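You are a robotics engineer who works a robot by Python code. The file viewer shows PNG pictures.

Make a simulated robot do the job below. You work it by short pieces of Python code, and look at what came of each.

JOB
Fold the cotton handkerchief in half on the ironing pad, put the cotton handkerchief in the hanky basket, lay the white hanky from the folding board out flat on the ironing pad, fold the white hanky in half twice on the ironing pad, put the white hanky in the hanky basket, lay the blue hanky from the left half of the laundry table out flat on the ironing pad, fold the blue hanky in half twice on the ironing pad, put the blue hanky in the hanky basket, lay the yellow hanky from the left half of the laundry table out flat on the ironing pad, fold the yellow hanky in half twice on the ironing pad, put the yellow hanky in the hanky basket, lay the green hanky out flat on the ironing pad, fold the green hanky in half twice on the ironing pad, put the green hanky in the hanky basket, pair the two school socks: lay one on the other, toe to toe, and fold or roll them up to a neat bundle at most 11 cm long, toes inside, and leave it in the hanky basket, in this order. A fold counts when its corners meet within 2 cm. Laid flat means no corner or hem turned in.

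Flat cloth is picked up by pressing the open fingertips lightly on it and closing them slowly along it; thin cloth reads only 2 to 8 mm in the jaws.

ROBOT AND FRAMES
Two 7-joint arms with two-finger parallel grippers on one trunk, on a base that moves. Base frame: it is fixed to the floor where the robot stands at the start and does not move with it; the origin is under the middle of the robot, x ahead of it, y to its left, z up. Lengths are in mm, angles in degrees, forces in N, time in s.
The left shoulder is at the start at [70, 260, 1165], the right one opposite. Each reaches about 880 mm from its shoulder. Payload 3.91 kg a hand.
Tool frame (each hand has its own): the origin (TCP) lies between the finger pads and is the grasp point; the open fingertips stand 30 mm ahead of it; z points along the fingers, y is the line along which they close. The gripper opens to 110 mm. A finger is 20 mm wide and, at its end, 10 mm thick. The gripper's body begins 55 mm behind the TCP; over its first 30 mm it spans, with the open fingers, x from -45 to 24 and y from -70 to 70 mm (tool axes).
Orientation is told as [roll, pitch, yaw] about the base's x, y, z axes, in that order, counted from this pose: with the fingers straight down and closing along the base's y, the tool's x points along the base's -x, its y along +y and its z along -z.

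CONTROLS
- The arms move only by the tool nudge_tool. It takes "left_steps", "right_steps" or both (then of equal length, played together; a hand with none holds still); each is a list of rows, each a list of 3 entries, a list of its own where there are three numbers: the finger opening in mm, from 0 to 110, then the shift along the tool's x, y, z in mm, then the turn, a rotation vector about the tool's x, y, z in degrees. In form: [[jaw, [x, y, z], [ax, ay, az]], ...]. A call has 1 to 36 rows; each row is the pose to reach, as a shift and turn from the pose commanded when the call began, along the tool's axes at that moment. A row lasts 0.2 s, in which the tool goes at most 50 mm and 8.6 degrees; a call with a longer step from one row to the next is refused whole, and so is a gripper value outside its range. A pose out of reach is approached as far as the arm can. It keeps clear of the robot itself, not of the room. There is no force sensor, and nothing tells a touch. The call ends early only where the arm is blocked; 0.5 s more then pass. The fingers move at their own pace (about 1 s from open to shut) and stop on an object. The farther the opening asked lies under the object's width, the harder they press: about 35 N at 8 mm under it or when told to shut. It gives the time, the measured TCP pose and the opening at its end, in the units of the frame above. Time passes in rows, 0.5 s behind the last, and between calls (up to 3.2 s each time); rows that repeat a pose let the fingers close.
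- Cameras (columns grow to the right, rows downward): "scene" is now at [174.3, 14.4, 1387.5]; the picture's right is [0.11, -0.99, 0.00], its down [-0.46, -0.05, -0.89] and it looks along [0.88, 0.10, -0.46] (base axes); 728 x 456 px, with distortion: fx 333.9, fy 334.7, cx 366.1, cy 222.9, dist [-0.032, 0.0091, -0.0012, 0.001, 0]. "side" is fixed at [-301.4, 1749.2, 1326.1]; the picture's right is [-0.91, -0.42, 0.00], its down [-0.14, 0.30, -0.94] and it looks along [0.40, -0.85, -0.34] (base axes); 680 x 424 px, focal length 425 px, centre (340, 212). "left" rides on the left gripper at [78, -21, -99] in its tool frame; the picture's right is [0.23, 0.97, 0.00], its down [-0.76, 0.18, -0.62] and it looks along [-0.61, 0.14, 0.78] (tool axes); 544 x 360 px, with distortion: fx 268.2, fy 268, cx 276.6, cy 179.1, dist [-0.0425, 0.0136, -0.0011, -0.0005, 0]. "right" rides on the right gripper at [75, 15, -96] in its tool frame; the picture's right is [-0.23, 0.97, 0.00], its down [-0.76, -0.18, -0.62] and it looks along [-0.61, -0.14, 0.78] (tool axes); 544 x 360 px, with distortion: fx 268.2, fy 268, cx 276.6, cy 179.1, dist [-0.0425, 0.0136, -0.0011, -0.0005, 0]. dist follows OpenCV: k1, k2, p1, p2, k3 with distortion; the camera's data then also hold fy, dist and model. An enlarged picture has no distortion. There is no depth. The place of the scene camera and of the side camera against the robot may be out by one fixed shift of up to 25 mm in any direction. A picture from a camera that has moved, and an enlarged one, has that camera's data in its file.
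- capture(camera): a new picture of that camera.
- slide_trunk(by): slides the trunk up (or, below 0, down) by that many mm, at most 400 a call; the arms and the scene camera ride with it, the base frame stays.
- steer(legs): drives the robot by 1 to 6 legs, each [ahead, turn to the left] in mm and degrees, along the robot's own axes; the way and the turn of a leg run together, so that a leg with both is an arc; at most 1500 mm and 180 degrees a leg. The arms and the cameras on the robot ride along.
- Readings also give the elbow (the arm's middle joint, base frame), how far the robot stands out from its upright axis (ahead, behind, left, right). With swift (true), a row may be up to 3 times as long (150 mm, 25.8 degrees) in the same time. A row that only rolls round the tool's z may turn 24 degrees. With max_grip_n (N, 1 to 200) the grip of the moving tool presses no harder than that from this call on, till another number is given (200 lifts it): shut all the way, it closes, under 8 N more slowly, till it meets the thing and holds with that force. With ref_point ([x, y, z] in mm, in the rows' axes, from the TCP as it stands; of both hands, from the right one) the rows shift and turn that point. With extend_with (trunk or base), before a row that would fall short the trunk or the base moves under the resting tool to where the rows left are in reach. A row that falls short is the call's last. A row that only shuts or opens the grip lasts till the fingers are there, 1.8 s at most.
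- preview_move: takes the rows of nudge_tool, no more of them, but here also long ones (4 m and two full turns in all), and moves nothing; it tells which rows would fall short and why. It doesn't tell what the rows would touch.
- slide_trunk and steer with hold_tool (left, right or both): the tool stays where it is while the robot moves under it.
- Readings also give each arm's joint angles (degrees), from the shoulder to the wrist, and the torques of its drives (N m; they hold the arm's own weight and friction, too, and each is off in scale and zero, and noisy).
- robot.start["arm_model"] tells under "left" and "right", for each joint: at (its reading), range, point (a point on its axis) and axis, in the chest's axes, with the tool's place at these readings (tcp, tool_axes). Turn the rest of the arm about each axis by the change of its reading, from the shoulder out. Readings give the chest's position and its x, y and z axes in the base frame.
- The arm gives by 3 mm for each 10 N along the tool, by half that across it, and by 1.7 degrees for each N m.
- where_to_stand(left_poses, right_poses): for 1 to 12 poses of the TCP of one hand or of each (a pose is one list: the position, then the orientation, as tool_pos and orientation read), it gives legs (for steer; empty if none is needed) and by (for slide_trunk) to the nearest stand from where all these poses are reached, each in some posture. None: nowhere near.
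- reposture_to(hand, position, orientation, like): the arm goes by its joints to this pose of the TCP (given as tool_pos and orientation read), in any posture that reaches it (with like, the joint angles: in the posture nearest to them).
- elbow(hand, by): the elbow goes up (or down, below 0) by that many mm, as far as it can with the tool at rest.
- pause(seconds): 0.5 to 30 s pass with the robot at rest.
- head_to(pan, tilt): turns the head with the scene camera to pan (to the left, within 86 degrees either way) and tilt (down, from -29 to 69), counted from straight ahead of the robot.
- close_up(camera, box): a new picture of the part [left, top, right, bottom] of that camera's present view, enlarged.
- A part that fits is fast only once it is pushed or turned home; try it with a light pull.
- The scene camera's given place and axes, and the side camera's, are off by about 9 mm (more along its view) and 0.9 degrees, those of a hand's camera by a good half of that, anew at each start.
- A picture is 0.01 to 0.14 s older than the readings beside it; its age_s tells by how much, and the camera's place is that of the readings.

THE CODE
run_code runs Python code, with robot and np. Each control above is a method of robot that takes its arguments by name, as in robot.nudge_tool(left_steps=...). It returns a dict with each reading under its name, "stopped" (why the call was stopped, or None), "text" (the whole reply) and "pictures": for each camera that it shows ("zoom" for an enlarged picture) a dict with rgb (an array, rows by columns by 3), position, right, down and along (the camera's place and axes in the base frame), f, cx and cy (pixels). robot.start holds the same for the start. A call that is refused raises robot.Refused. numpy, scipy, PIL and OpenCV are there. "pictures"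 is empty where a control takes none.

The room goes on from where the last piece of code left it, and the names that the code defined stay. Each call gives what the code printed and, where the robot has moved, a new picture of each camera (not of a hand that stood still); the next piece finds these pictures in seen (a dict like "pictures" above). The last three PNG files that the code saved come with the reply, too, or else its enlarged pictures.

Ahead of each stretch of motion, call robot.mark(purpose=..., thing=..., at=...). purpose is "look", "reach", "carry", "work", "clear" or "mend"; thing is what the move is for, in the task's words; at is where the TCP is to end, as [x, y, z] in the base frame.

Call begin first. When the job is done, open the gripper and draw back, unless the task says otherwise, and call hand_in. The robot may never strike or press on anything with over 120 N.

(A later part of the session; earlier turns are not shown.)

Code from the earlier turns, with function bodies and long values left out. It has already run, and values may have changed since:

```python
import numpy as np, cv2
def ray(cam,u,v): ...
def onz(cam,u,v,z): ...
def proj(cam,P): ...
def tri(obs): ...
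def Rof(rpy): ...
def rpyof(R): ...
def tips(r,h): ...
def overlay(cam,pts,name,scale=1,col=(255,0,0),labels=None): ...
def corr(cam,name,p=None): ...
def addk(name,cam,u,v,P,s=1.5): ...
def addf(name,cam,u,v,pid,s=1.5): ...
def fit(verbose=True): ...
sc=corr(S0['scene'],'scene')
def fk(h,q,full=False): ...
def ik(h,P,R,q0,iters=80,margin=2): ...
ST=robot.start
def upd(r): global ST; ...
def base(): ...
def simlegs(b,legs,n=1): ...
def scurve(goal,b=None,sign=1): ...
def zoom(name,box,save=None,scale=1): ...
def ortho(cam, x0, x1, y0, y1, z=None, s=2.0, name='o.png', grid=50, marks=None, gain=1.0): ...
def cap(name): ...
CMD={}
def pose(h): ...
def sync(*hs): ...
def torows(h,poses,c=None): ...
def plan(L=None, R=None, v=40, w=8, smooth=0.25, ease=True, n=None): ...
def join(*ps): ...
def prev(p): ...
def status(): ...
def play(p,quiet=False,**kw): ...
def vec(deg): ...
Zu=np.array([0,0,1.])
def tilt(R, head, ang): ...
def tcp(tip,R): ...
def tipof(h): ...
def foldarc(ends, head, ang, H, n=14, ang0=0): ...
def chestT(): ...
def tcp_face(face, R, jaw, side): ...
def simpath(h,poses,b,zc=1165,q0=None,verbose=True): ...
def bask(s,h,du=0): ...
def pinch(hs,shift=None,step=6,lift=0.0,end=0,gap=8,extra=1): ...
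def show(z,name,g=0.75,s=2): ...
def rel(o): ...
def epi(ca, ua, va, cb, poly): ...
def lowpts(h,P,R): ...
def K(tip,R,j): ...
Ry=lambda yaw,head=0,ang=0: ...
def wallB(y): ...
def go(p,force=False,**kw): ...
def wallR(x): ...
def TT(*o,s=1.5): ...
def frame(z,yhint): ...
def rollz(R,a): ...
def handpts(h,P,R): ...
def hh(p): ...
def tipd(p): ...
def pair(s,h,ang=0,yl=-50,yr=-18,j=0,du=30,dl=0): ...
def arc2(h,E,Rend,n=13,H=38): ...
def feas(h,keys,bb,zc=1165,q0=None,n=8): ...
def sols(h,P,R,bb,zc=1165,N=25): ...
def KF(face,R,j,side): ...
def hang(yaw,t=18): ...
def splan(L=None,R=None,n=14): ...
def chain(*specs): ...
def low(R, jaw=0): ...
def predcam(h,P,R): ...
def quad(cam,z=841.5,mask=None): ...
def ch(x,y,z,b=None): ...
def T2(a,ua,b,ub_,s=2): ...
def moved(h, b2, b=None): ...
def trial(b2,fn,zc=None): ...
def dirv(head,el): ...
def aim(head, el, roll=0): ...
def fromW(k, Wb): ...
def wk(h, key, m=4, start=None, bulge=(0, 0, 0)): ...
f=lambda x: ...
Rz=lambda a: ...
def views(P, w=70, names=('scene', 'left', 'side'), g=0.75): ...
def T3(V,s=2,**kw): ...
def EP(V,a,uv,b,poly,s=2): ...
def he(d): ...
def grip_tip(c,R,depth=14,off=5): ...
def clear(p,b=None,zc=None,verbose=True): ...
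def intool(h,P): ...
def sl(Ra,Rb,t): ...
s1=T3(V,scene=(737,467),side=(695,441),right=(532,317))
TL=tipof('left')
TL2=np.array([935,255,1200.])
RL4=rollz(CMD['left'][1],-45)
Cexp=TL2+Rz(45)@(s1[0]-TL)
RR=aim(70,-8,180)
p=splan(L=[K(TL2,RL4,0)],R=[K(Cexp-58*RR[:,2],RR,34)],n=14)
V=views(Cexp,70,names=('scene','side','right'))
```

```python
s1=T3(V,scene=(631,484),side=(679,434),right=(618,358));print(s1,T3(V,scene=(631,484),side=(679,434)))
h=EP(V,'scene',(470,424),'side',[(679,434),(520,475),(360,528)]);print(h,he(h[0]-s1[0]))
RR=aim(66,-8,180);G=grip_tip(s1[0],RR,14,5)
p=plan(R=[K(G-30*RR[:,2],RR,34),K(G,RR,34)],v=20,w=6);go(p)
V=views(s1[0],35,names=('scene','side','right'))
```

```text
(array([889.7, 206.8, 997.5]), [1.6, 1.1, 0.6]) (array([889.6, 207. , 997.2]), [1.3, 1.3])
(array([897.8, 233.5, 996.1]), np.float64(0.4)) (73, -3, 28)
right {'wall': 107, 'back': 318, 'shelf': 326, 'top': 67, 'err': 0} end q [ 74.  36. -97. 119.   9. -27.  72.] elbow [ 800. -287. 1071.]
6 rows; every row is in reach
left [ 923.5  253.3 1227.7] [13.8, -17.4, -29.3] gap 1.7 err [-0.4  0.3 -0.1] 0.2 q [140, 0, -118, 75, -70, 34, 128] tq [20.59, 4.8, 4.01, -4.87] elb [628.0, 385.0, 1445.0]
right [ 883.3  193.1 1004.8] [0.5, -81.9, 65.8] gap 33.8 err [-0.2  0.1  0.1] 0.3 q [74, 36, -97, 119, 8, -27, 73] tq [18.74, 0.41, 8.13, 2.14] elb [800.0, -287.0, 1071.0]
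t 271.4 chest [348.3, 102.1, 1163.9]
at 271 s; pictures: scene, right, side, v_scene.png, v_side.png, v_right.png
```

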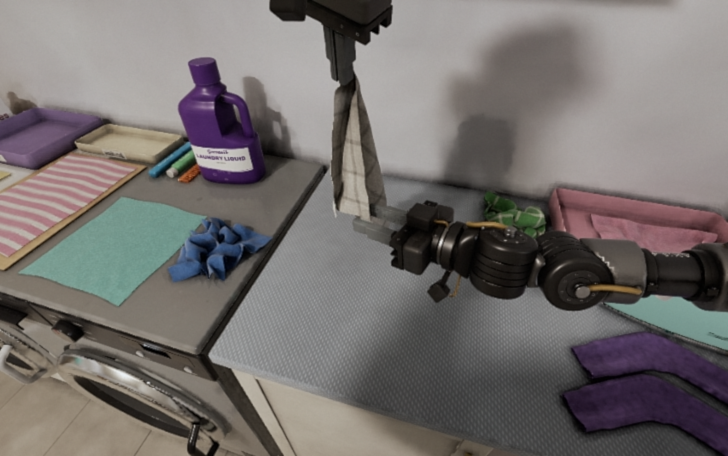

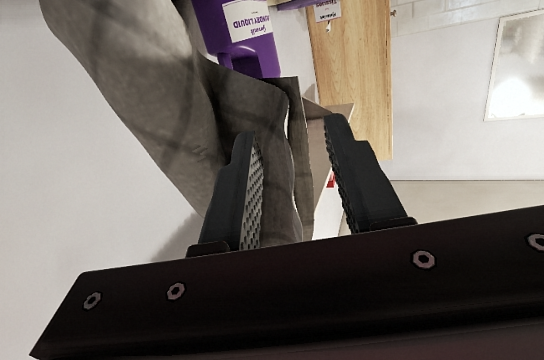

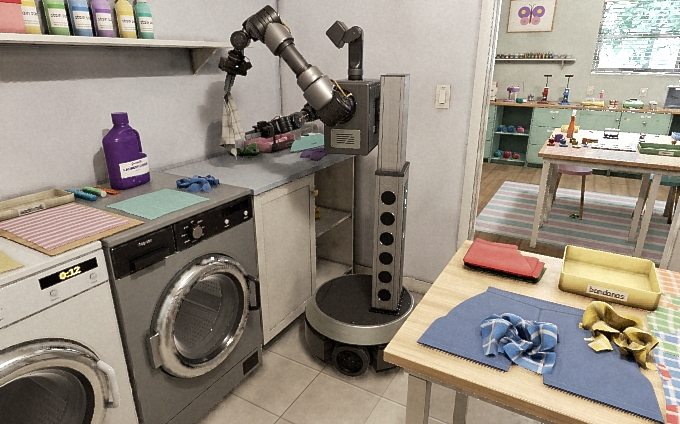

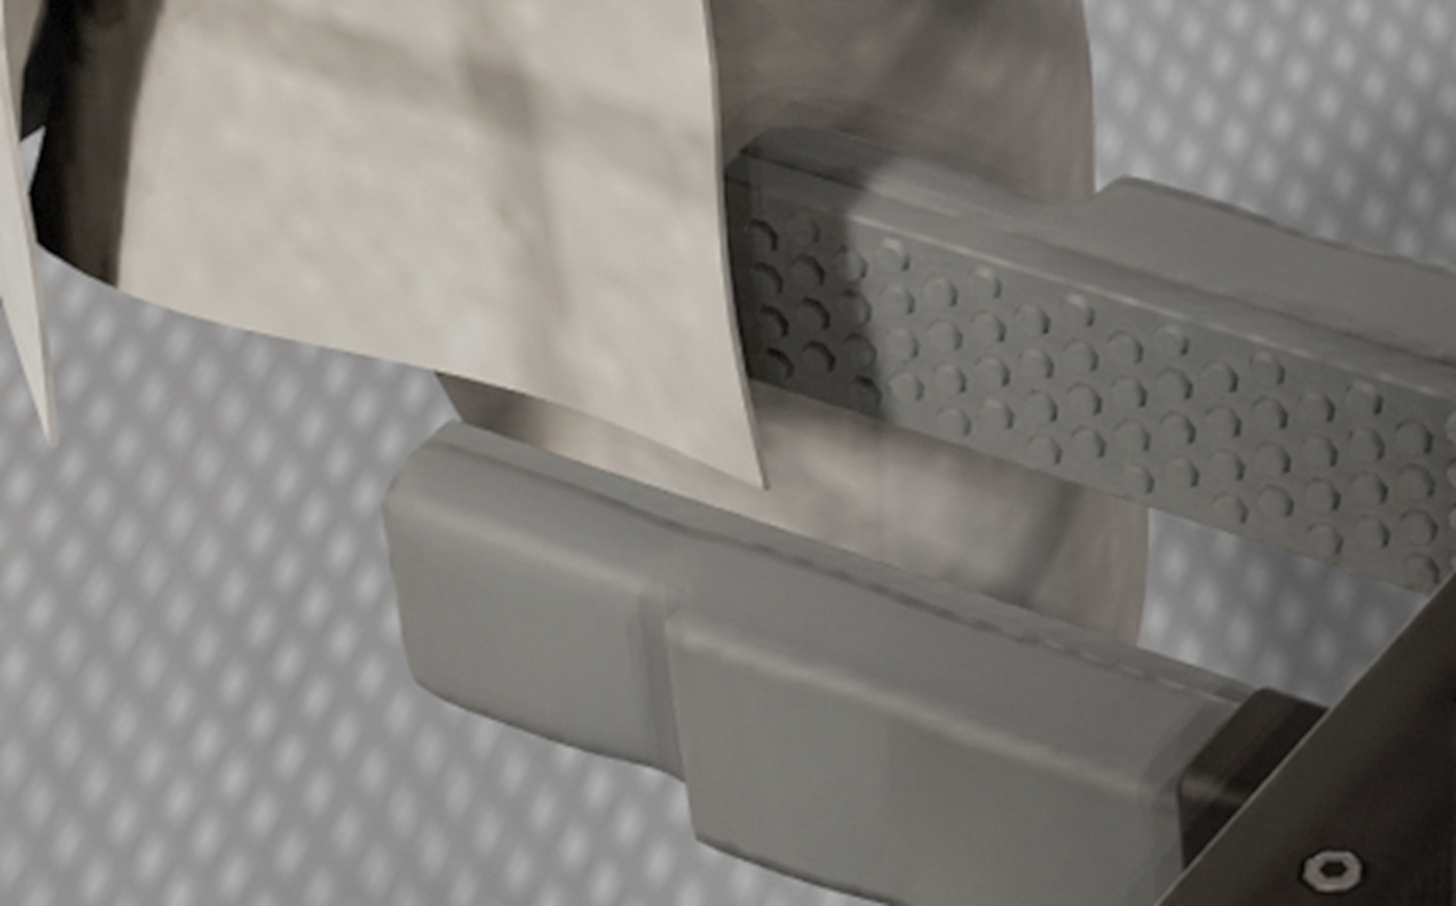

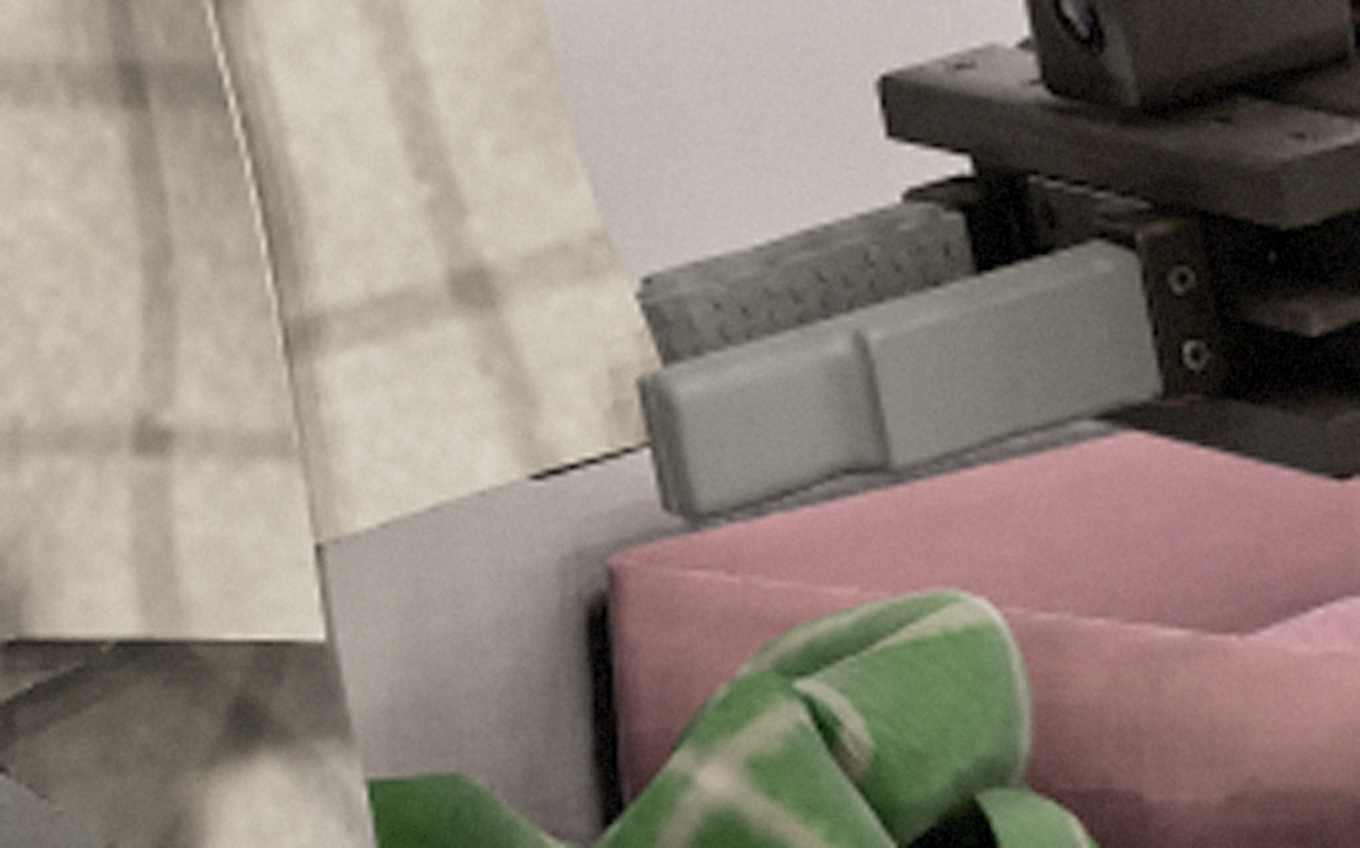

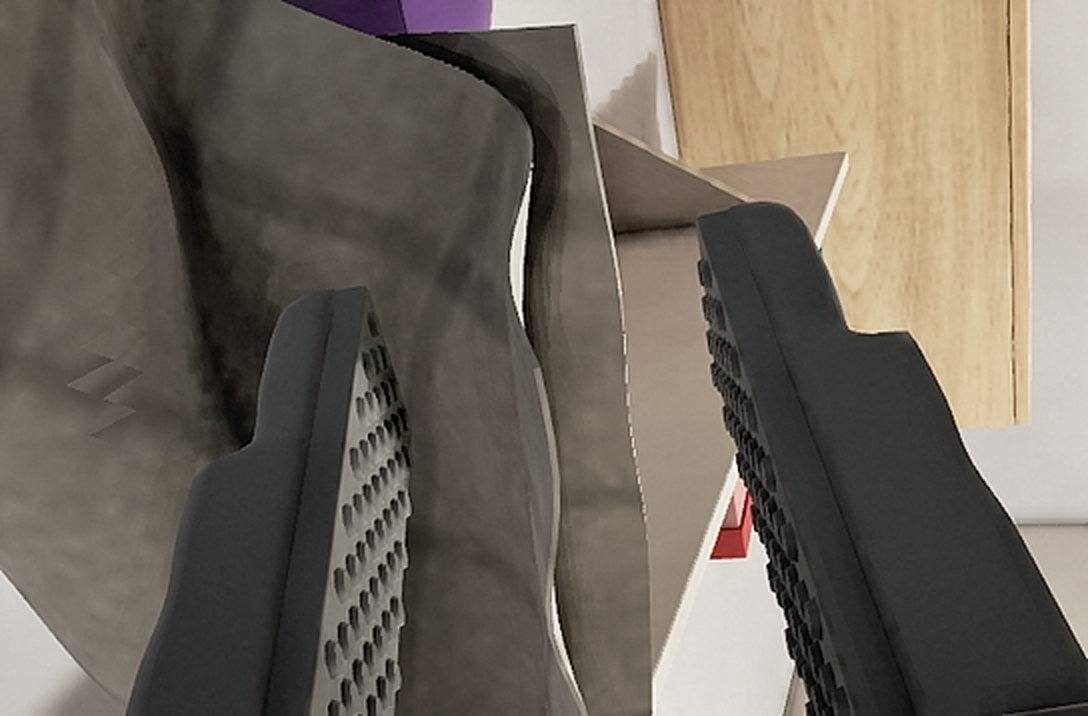

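```python
play({'right':[K(G+RR[:,2]*1.0,RR,j) for j in (22,10,0,0)]},max_grip_n=20)
assert 1<ST['right_finger_gap']<4
TH=-15;U=vec(TH);Vv=vec(TH+90);CC=np.array([895,190,0.])
def both(s,h,t,sep,jaw=0,lean=0,c=None,th=None):
    # keys for both hands: s along U from the centre, tips h over the pad, tilt t toward U, sep between the tool axes
    c=CC if c is None else c;th=TH if th is None else th;u=vec(th);v=vec(th+90);out=[]
    for sg in(1,-1):
        R=tilt(tilt(Ry(th-90*sg),th-90*sg,lean),th,t);out.append(K(c+u*s+v*sg*sep/2+Zu*(840+h),R,jaw))
    return out
kl,kr=both(165,285,30,226)
p=splan(L=[kl],R=[kr],n=16)
print(min(hh(p)),max(np.linalg.norm((a[0]+30*a[1][:,2])-(b[0]+30*b[1][:,2])) for a,b in zip(p['left'],p['right'])))
robot.mark(purpose='work',thing='white hanky',at=kr[0].round().tolist())
go(p)
```

```text
left [ 923.5  253.5 1227.7] [13.8, -17.5, -29.3] gap 1.7 err [-0.4  0.5 -0.1] 0.2 q [140, 0, -118, 75, -70, 34, 128] tq [20.42, 4.95, 4.89, -4.56] elb [628.0, 385.0, 1445.0]
right [ 883.8  194.7 1004.4] [-1.8, -82.1, 68.1] gap 1.7 err [-0.1  0.8 -0.1] 0.4 q [74, 36, -96, 119, 9, -27, 72] tq [19.68, 0.04, 8.14, 2.1] elb [800.0, -286.0, 1069.0]
t 273.8 chest [348.3, 102.2, 1163.9]
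101 225.99999999999994
left {'wall': 699, 'back': 151, 'shelf': 35, 'top': 320, 'err': 0} end q [ 127.   -6. -140.   55.  -35.   38.   56.] elbow [ 693.  368. 1368.]
right {'wall': 177, 'back': 188, 'shelf': 69, 'top': 68, 'err': 0} end q [ 129.   10. -117.   82.  -79.   11.   92.] elbow [ 765. -129. 1392.]
20 rows; every row is in reach
left [1068.7  260.9 1151.2] [29.9, -0.2, -105.0] gap 1.7 err [-0.4  0.6  0.2] 0.2 q [123, -4, -129, 51, -48, 34, 46] tq [27.33, 3.64, 3.53, -4.16] elb [702.0, 375.0, 1354.0]
right [1010.1   42.7 1151.5] [-30.1, 0.1, 74.8] gap 1.7 err [-0.5  0.7  0.5] 0.2 q [133, 8, -124, 84, -72, 15, 95] tq [21.02, 1.06, 4.45, -5.54] elb [750.0, -120.0, 1410.0]
t 278.7 chest [348.3, 102.2, 1164.1]
at 279 s; pictures: scene, right, left, side
```

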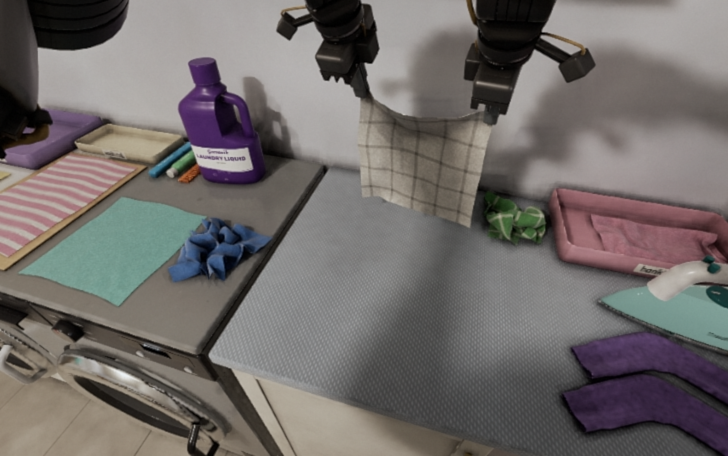

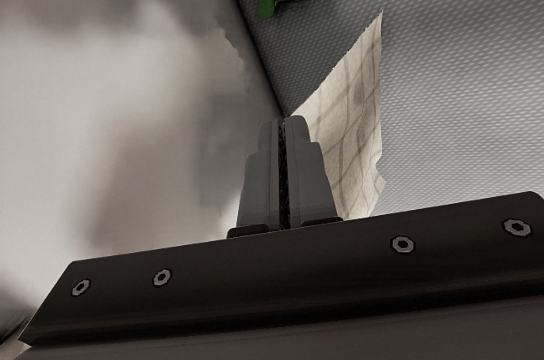

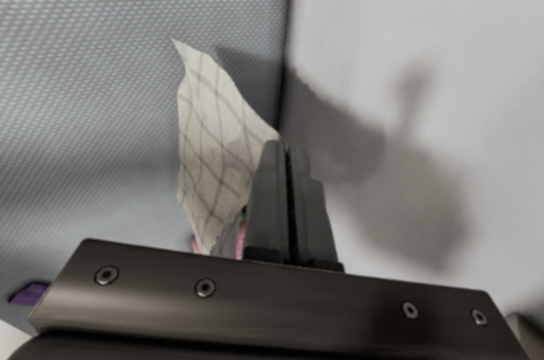

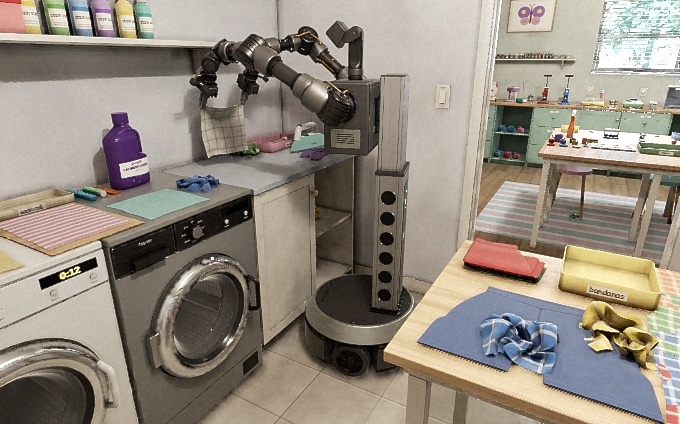

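```python
V=views(np.array([1055,148,1010.]),150,names=('scene','side'))
```

```text
at 280 s; pictures: v_scene.png, v_side.png
```

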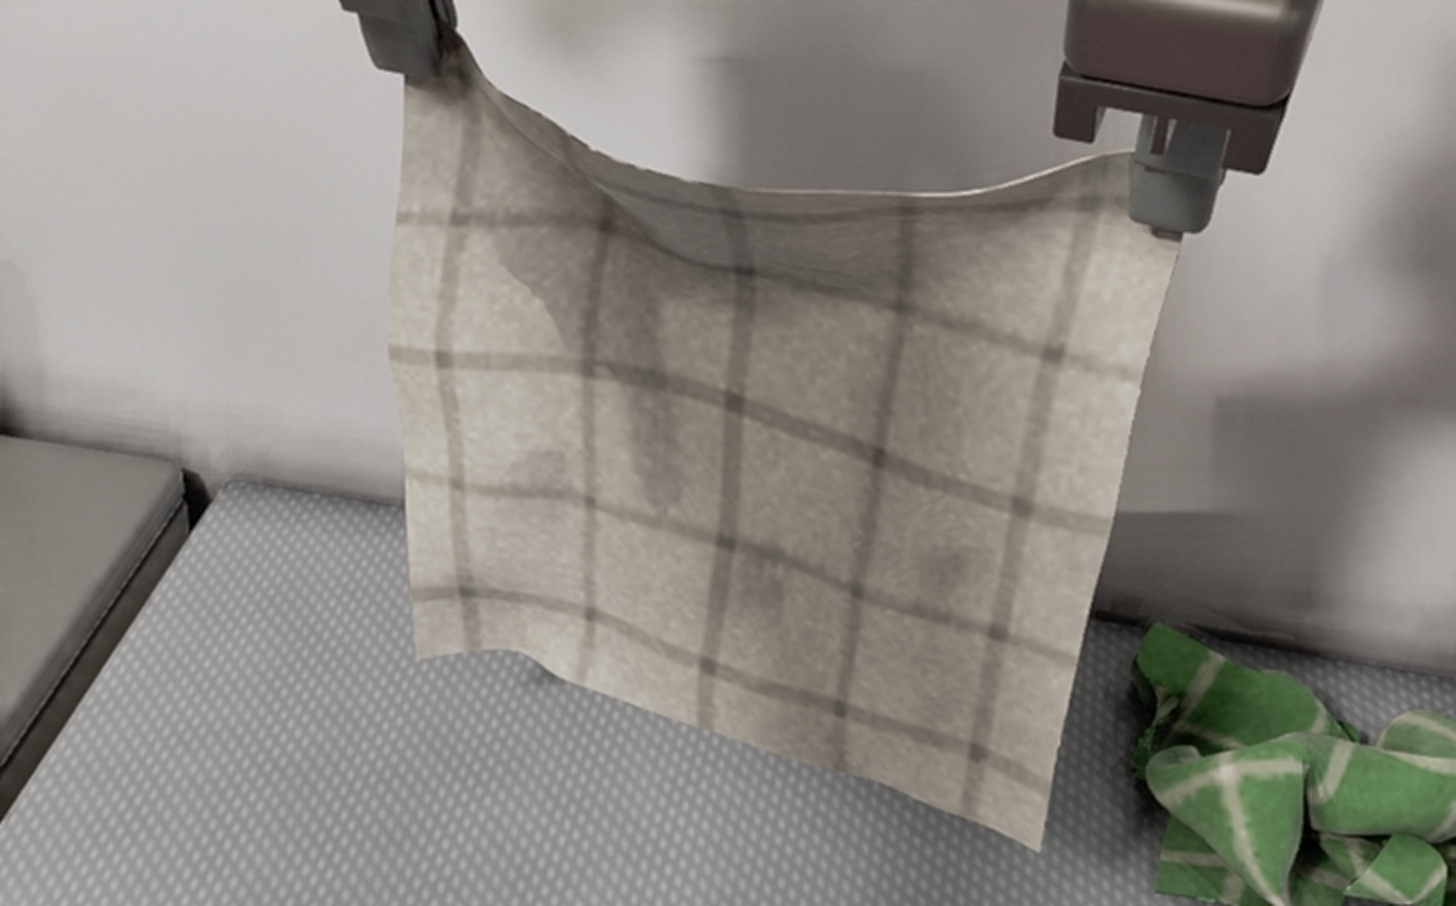

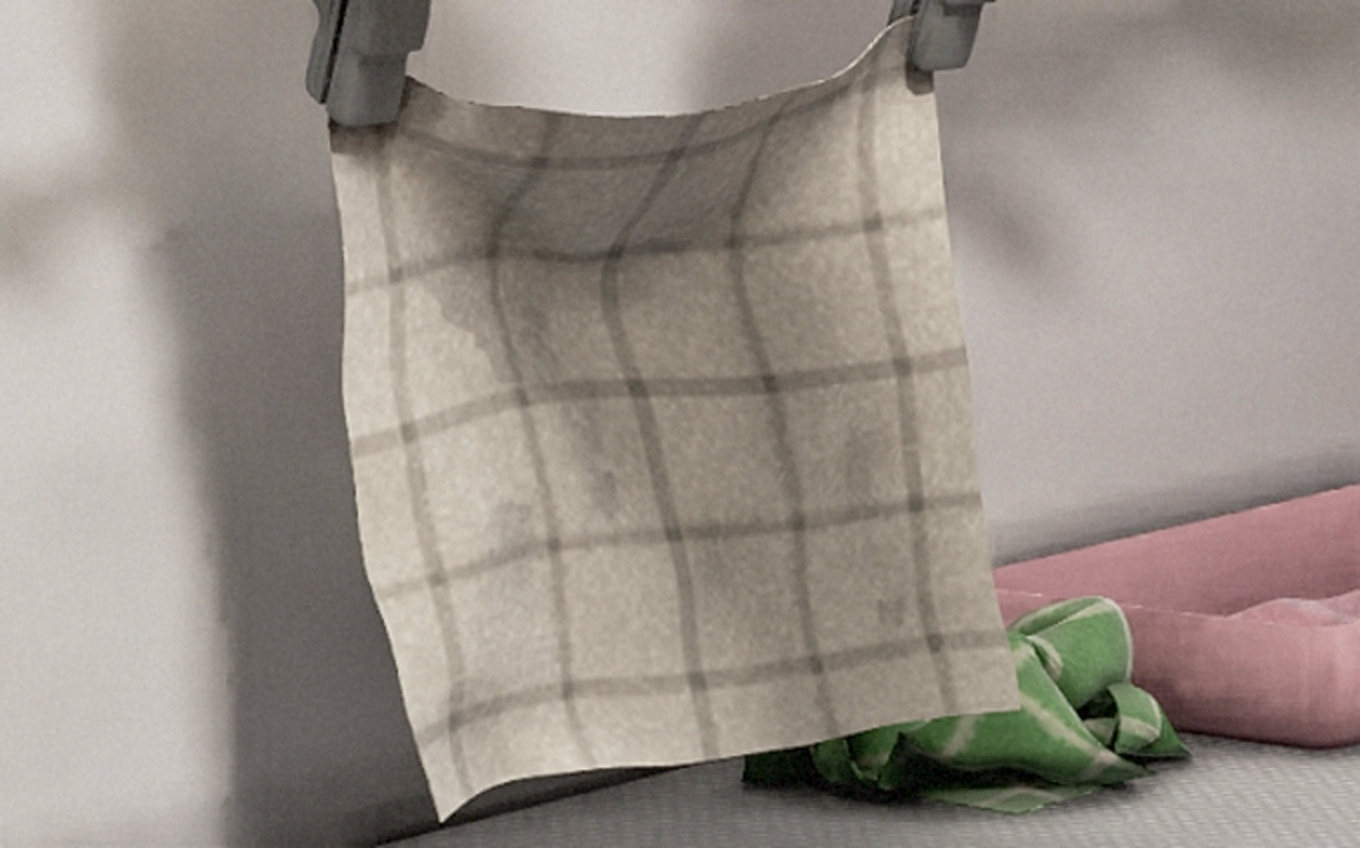

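```python
def inW(P): d=np.array(P)-CC;return np.array([d@U,d@Vv,P[2]-840]).round(1)
bl=T3(V,scene=(417,660),side=(442,822));br=T3(V,scene=(1040,850),side=(1018,707));bm=T3(V,scene=(705,728),side=(710,755))
top=[T3(V,scene=a,side=b) for a,b in[((452,30),(408,77)),((728,186),(700,115)),((910,194),(790,95)),((1132,153),(908,17))]]
print(inW(bl[0]),bl[1],inW(br[0]),br[1],inW(bm[0]),np.linalg.norm(bl[0]-br[0]));print([(inW(t[0]),t[1]) for t in top])
print(inW(T3(V,scene=(735,402),side=(635,388))[0]))
```

```text
[161.  110.7  54.2] [1.0, 1.0] [ 158.8 -126.6   55.9] [1.2, 1.2] [169.   -1.9  56.9] 237.38479311025802
[(array([156.4,  97.9, 294.2]), [0.0, 0.0]), (array([136.1,   2.8, 275. ]), [1.1, 1.1]), (array([151.4, -44.7, 276.5]), [1.3, 1.3]), (array([155.9, -99.3, 297.6]), [1.6, 1.6])]
[182.1   5.8 182.1]
at 280 s; pictures: none, as the robot has not moved
```

```python
def layplan(L0,sep,s0=165,send=-112,t0=30,t1=42,v=24):
    # L0: hanging length under the tips
    path=[(s0-14,L0+14),(s0-42,L0-6),(s0-80,L0-28),(s0-140,L0*0.64),(send+75,L0*0.36),(send+25,32),(send,13)]
    ks=[both(s,h,t0+(t1-t0)*(i+1)/len(path),sep) for i,(s,h) in enumerate(path)]
    return plan(L=[k[0] for k in ks],R=[k[1] for k in ks],v=v)
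p=layplan(230,233)
robot.mark(purpose='work',thing='white hanky',at=p['right'][-1][0].round().tolist())
go(p)
sc=cap('scene');ortho(sc,680,1120,-30,400,s=2.2,name='o.png');
```

```text
left {'wall': 767, 'back': 156, 'shelf': 48, 'top': 25, 'err': 0} end q [ 104.   29. -133.  133.  -33.  -53.   58.] elbow [ 678.  588. 1224.]
right {'wall': 326, 'back': 193, 'shelf': 81, 'top': 26, 'err': 27} end q [ 108.  -23. -123.  127.  -84.  -14.  172.] elbow [ 755.   81. 1253.]
18 rows; right hand would fall short: row 16, 17, 18 (row 16: joint 2, 5, 7 at its end (1 is at the shoulder); short by 23.0 mm and 1.0 degrees; the last pose is in reach with the trunk moved by 150.0 mm; with extend_with the robot looks for a place from which the rows are in reach)
Traceback (most recent call last):
  File "code180", line 9, in <module>
    go(p)
    ~~^^^
  File "code51", line 24, in go
    raise RuntimeError('not played')
RuntimeError: not played
at 280 s; pictures: scene, side
```

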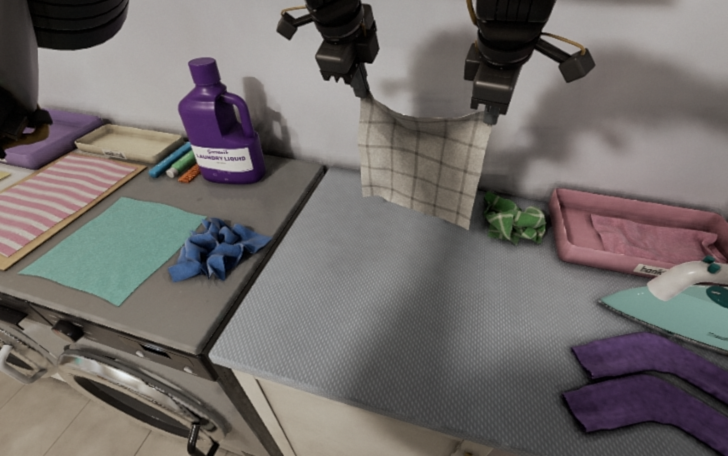

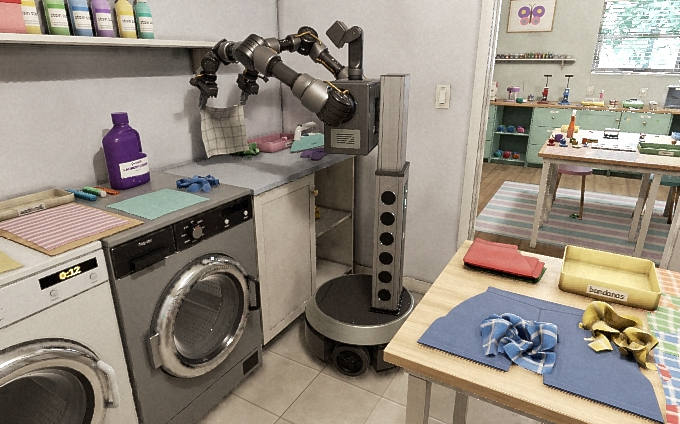

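```python
def layplan(L0,sep,s0=165,send=-112,t0=30,t1=42,v=24,lean=0,c1=None,th1=None):
    path=[(s0-14,L0+14),(s0-42,L0-6),(s0-80,L0-28),(s0-140,L0*0.64),(send+75,L0*0.36),(send+25,32),(send,13)]
    ks=[both(s,h,t0+(t1-t0)*(i+1)/len(path),sep,lean=lean*(i+1)/len(path),c=c1,th=th1) for i,(s,h) in enumerate(path)]
    return plan(L=[k[0] for k in ks],R=[k[1] for k in ks],v=v)
for kw in [dict(lean=15),dict(lean=15,t1=35,send=-105),dict(lean=12,t1=36,th1=-8,c1=np.array([900,170,0.]),send=-108),dict(lean=10,t1=38,th1=0,c1=np.array([905,160,0.]),send=-108)]:
    p=layplan(230,233,**kw);print(kw);clear(p);prev(p)
```

```text
{'lean': 15}
left {'wall': 770, 'back': 156, 'shelf': 47, 'top': 9, 'err': 0} end q [  98.   45. -129.  129.  -15.  -32.   28.] elbow [ 612.  665. 1186.]
right {'wall': 317, 'back': 194, 'shelf': 81, 'top': 24, 'err': 38} end q [ 112.  -23. -131.  135.  -73.  -32.  172.] elbow [ 750.   78. 1275.]
18 rows; right hand would fall short: row 14, 15, 16, 17, 18 (row 14: the arm would meet the robot's body; short by 4.0 mm and 0.0 degrees; the last pose is in reach with the trunk moved by 50.0 mm; with extend_with the robot looks for a place from which the rows are in reach)
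{'lean': 15, 't1': 35, 'send': -105}
left {'wall': 769, 'back': 155, 'shelf': 46, 'top': 31, 'err': 0} end q [ 103.   40. -129.  125.  -23.  -25.   39.] elbow [ 632.  644. 1212.]
right {'wall': 315, 'back': 193, 'shelf': 80, 'top': 32, 'err': 18} end q [ 117.  -23. -135.  137.  -62.  -35.  172.] elbow [ 742.   75. 1298.]
18 rows; right hand would fall short: row 16, 17, 18 (row 16: joint 7 at its end (1 is at the shoulder); short by 12.0 mm and 0.0 degrees; another posture of the arm reaches the last pose; with extend_with the robot looks for a place from which the rows are in reach)
{'lean': 12, 't1': 36, 'th1': -8, 'c1': array([900., 170.,   0.]), 'send': -108}
left {'wall': 765, 'back': 158, 'shelf': 48, 'top': 31, 'err': 0} end q [ 103.   31. -128.  131.  -32.  -41.   60.] elbow [ 673.  596. 1219.]
right {'wall': 296, 'back': 187, 'shelf': 74, 'top': 31, 'err': 8} end q [ 116.  -23. -142.  142.  -63.  -44.  172.] elbow [ 747.   73. 1291.]
18 rows; right hand would fall short: row 17, 18 (row 17: joint 2, 4, 7 at its end (1 is at the shoulder); short by 7.0 mm and 0.0 degrees; the last pose is in reach with the trunk moved by 100.0 mm; with extend_with the robot looks for a place from which the rows are in reach)
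{'lean': 10, 't1': 38, 'th1': 0, 'c1': array([905., 160.,   0.]), 'send': -108}
left {'wall': 763, 'back': 160, 'shelf': 48, 'top': 29, 'err': 0} end q [ 105.   14. -129.  135.  -50.  -52.   96.] elbow [ 722.  500. 1240.]
right {'wall': 279, 'back': 171, 'shelf': 69, 'top': 29, 'err': 3} end q [ 112.  -19. -147.  144.  -67.  -53.  167.] elbow [ 770.   50. 1273.]
19 rows; every row is in reach
at 280 s; pictures: scene, side
```

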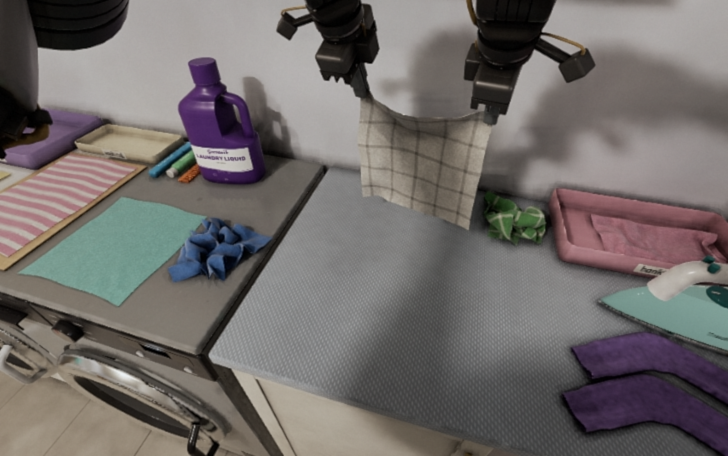

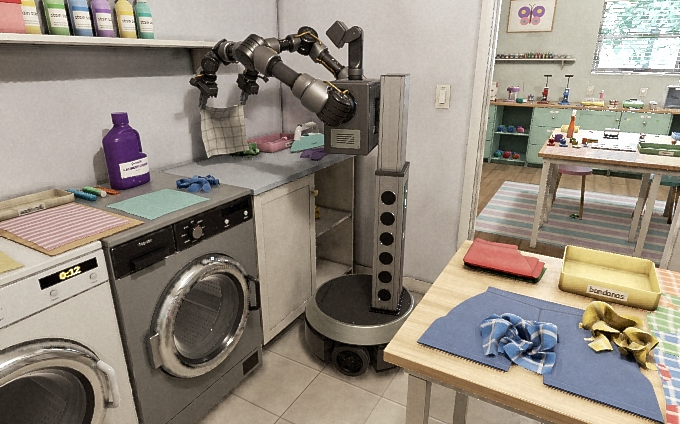

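```python
def swivel(h,q,dz):
    q=np.array(q,float);P,R,pts,axs=fk(h,q,True);z0=pts[3][2]
    for _ in range(200):
        p_,r_,pts,axs=fk(h,q,True)
        if abs(pts[3][2]-z0)>=abs(dz):break
        J=np.vstack([np.cross(axs,p_-pts).T,200*axs.T]);n=np.linalg.svd(J)[2][-1]
        s=np.sign((fk(h,q+n,True)[2][3][2]-pts[3][2])*dz);q,_e=ik(h,P,R,q+s*n*1.5,margin=0.3)
    return q
def clearq(p,q,**kw):
    sv={h:ST[h+'_joint angles'] for h in q}
    for h in q: ST[h+'_joint angles']=q[h]
    try: return clear(p,**kw)
    finally:
        for h in q: ST[h+'_joint angles']=sv[h]
for dz in(-60,-120):
    q=swivel('right',ST['right_joint angles'],dz);print(dz,q.round())
    for kw in [dict(),dict(t1=36,send=-100)]:
        p=layplan(230,233,**kw);clearq({'right':p['right']},{'right':q})
print('trunk');p=layplan(230,233,t1=38);clear(p,zc=1264)
print('out')
for kw in [dict(t1=35,send=-85,s0=190),dict(t1=35,send=-85,s0=190,lean=10,th1=-8)]:
    p=layplan(230,233,t0=35,**kw);clear(p)
```

```text
-60 [ 127.   11. -111.   81.  -84.    7.   90.]
right {'wall': 320, 'back': 193, 'shelf': 81, 'top': 26, 'err': 27} end q [ 108.  -23. -123.  127.  -84.  -14.  172.] elbow [ 755.   81. 1253.]
right {'wall': 320, 'back': 193, 'shelf': 79, 'top': 37, 'err': 5} end q [ 108.  -21. -123.  127.  -84.  -15.  172.] elbow [ 760.   74. 1252.]
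-120 [ 127.   11. -111.   81.  -84.    7.   90.]
right {'wall': 320, 'back': 193, 'shelf': 81, 'top': 26, 'err': 27} end q [ 108.  -23. -123.  127.  -84.  -14.  172.] elbow [ 755.   81. 1253.]
right {'wall': 320, 'back': 193, 'shelf': 79, 'top': 37, 'err': 5} end q [ 108.  -21. -123.  127.  -84.  -15.  172.] elbow [ 760.   74. 1252.]
trunk
left {'wall': 771, 'back': 156, 'shelf': 47, 'top': 33, 'err': 0} end q [  91.   27. -137.  122.  -18.  -52.   42.] elbow [ 688.  582. 1247.]
right {'wall': 329, 'back': 193, 'shelf': 80, 'top': 33, 'err': 18} end q [  91.  -23. -133.  117.  -84.  -28.  172.] elbow [ 769.   80. 1251.]
out
left {'wall': 767, 'back': 150, 'shelf': 46, 'top': 38, 'err': 0} end q [ 108.   24. -132.  126.  -37.  -38.   63.] elbow [ 691.  558. 1252.]
right {'wall': 327, 'back': 188, 'shelf': 78, 'top': 38, 'err': 0} end q [ 110.  -21. -126.  127.  -78.  -16.  170.] elbow [ 759.   70. 1267.]
left {'wall': 770, 'back': 154, 'shelf': 47, 'top': 34, 'err': 0} end q [ 105.   30. -129.  128.  -32.  -37.   60.] elbow [ 671.  596. 1230.]
right {'wall': 317, 'back': 180, 'shelf': 74, 'top': 34, 'err': 0} end q [ 110.  -15. -132.  137.  -75.  -37.  167.] elbow [ 779.   36. 1269.]
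at 280 s; pictures: none, as the robot has not moved
```

```python
TH=5;U=vec(TH);Vv=vec(TH+90);CC=np.array([910,165,0.])
kl,kr=both(160,268,32,233)
p=chain(lambda:splan(L=[kl],R=[kr],n=8),lambda:layplan(230,233,s0=160,send=-108,t0=32,t1=38,lean=6))
print(min(hh(p)));clear(p);prev(p)
```

```text
125
right {'wall': 287, 'back': 143, 'shelf': 46, 'top': 31, 'err': 0} end q [ 110.   -9. -141.  142.  -71.  -51.  155.] elbow [ 799.   -2. 1267.]
left {'wall': 724, 'back': 152, 'shelf': 35, 'top': 31, 'err': 0} end q [ 108.   -1. -133.  135.  -64.  -49.  127.] elbow [ 738.  401. 1262.]
25 rows; every row is in reach
at 280 s; pictures: scene, side
```

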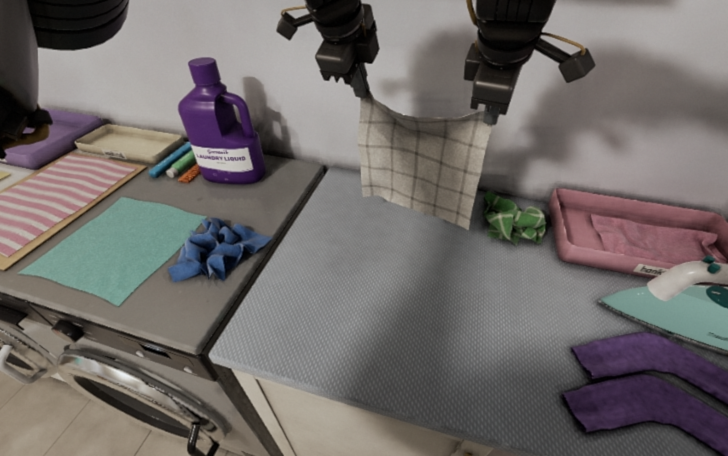

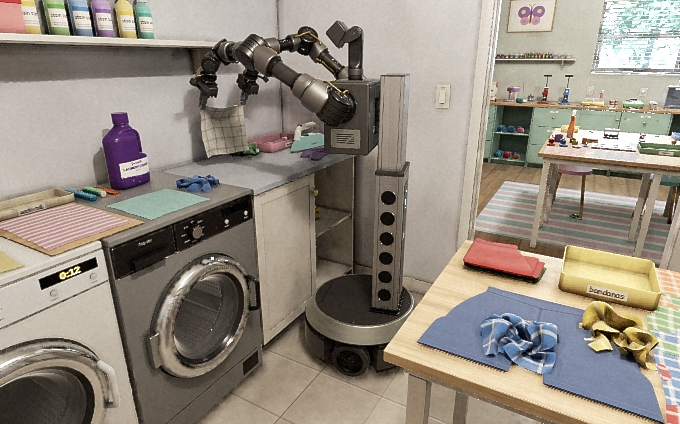

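```python
p=chain(lambda:splan(L=[kl],R=[kr],n=8),lambda:layplan(230,233,s0=160,send=-104,t0=32,t1=36,lean=5))
robot.mark(purpose='work',thing='white hanky',at=p['right'][-1][0].round().tolist())
go(p)
V=views(np.array([905,165,840.]),150,names=('scene','side'))
```

```text
right {'wall': 289, 'back': 143, 'shelf': 46, 'top': 35, 'err': 0} end q [ 110.   -4. -138.  140.  -69.  -47.  146.] elbow [ 808.  -32. 1272.]
left {'wall': 726, 'back': 152, 'shelf': 35, 'top': 35, 'err': 0} end q [ 108.    1. -131.  134.  -62.  -45.  123.] elbow [ 736.  413. 1265.]
25 rows; every row is in reach
left [779.4 273.4 877.2] [35.8, -3.8, -87.9] gap 1.7 err [0.9 0.3 0. ] 0.4 q [106, 2, -128, 134, -66, -45, 123] tq [20.61, 1.32, 5.07, 0.06] elb [738.0, 424.0, 1253.0]
right [799.5  36.4 877.2] [-35.9, -4.0, 97.9] gap 1.7 err [0.2 0.7 0. ] 0.2 q [110, -4, -136, 140, -70, -47, 146] tq [18.56, 1.41, 2.92, 0.52] elb [810.0, -34.0, 1269.0]
t 285.5 chest [348.7, 101.9, 1163.9]
at 286 s; pictures: scene, right, left, side, v_scene.png, v_side.png
```

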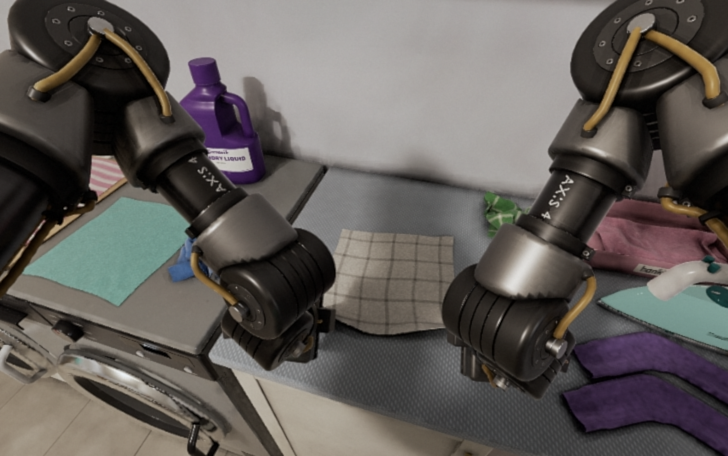

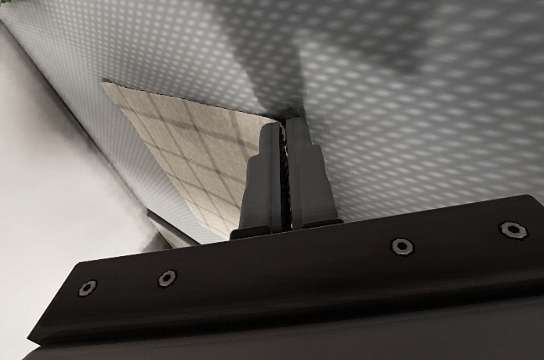

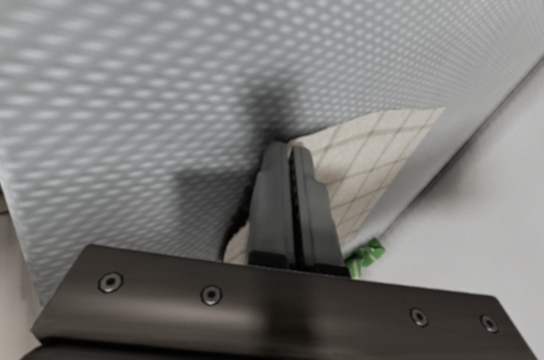

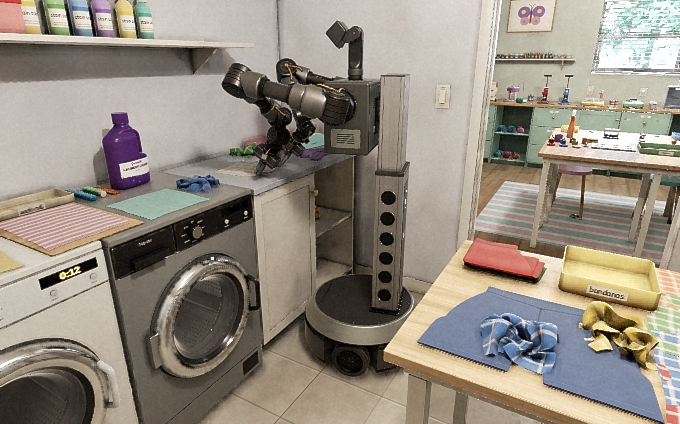

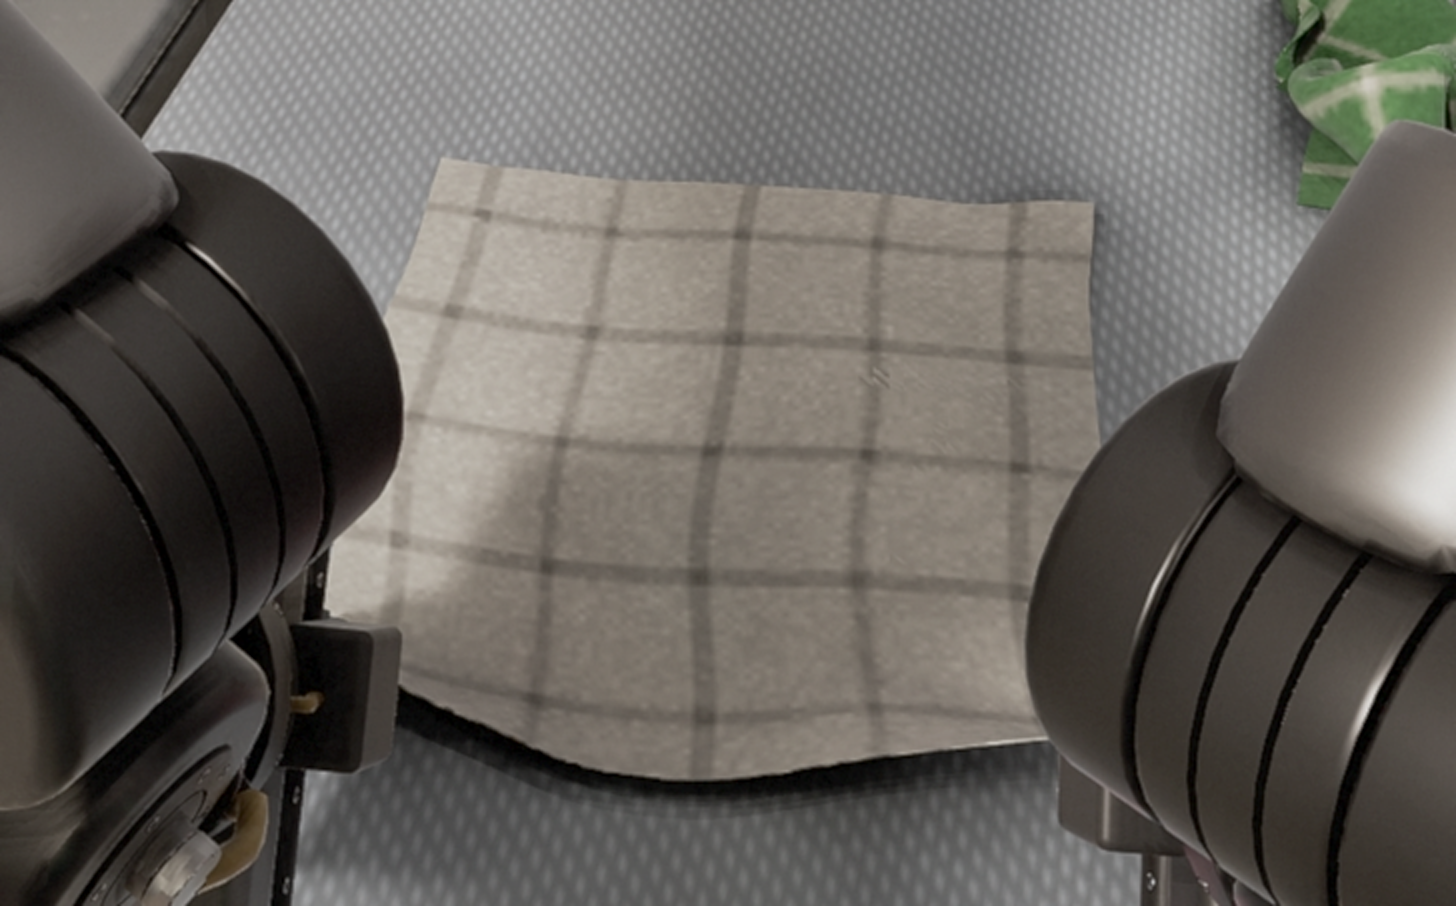

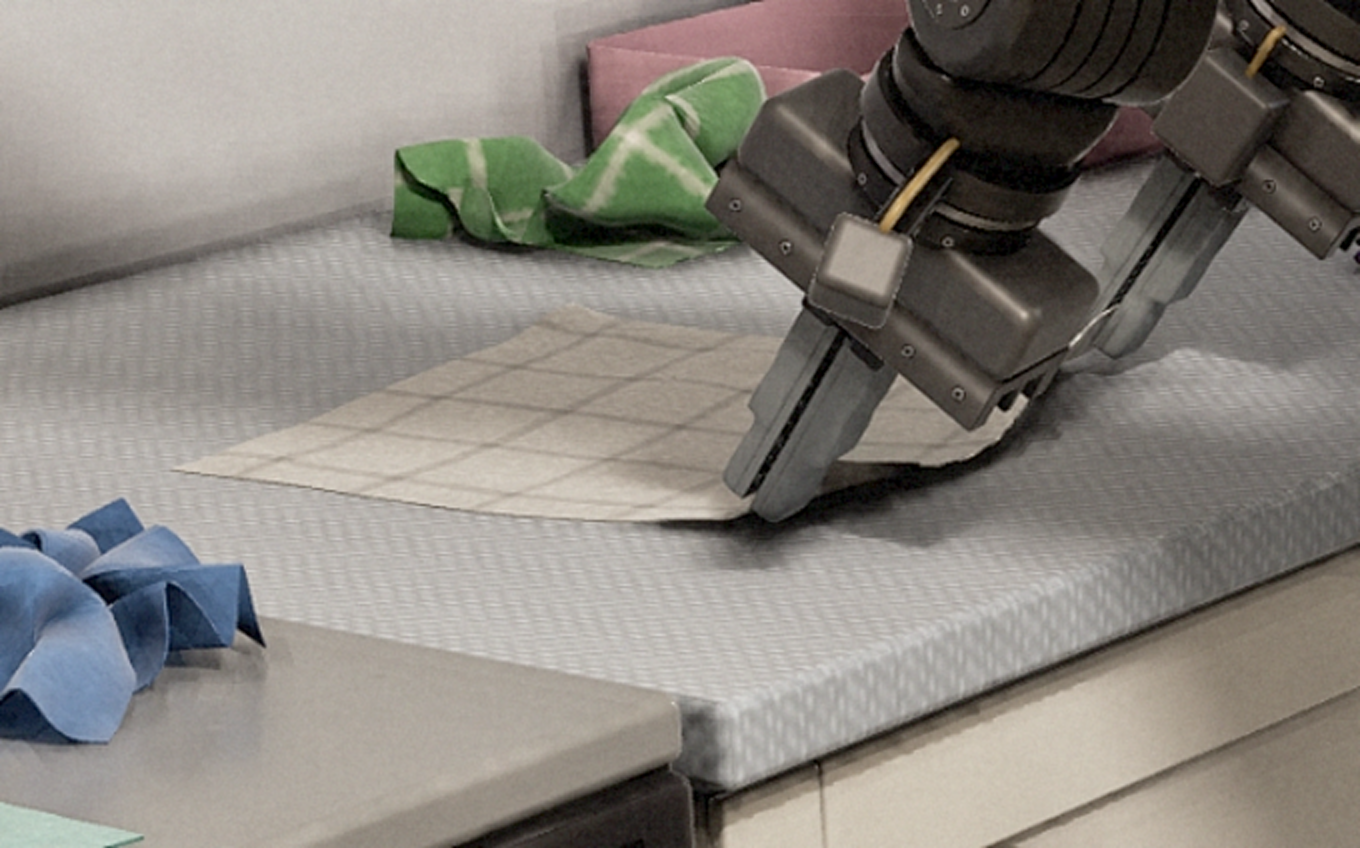

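```python
def rel_flat(send,sep,t1,lean):
    a=both(send,13,t1,sep+3,jaw=12,lean=lean);b=both(send-4,15,t1,sep+22,jaw=12,lean=lean);c=both(send-7,22,t1,sep+52,jaw=12,lean=lean)
    ks=[both(send+15,55,t1*0.6,sep+66,jaw=30,lean=lean),both(-5,85,5,sep+50,jaw=50,lean=4)]
    return chain(lambda:{'left':[a[0],a[0],b[0],c[0]],'right':[a[1],a[1],b[1],c[1]]},lambda:plan(L=[k[0] for k in ks],R=[k[1] for k in ks],v=32))
p=rel_flat(-104,233,36,5)
robot.mark(purpose='clear',thing='white hanky',at=p['right'][-1][0].round().tolist())
go(p)
V=views(np.array([905,165,840.]),140,names=('scene','side'))
ortho(V['scene'],760,1080,10,330,z=841.5,s=3,name='o.png');
```

```text
right {'wall': 274, 'back': 254, 'shelf': 147, 'top': 35, 'err': 2} end q [ 122.   18. -134.  105.  -46.   17.   88.] elbow [ 795. -183. 1341.]
left {'wall': 727, 'back': 300, 'shelf': 198, 'top': 35, 'err': 0} end q [ 113.   13. -119.   93.  -60.   17.   76.] elbow [ 709.  489. 1296.]
10 rows; every row is in reach
left [889.6 307.8 954.8] [5.0, -4.0, -85.6] gap 49.6 err [-0.3  0.4 -0. ] 0.3 q [113, 13, -119, 93, -60, 17, 75] tq [23.31, 0.72, 6.74, -2.18] elb [709.0, 491.0, 1296.0]
right [914.9  21.6 955.4] [-4.9, -4.0, 95.4] gap 49.7 err [-0.   0.3  0.6] 0.1 q [117, 22, -125, 104, -56, 14, 85] tq [21.71, -1.16, 5.93, -3.2] elb [805.0, -200.0, 1315.0]
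t 288.2 chest [348.3, 102.3, 1164.9]
at 288 s; pictures: scene, right, left, side, v_scene.png, v_side.png, o.png
```

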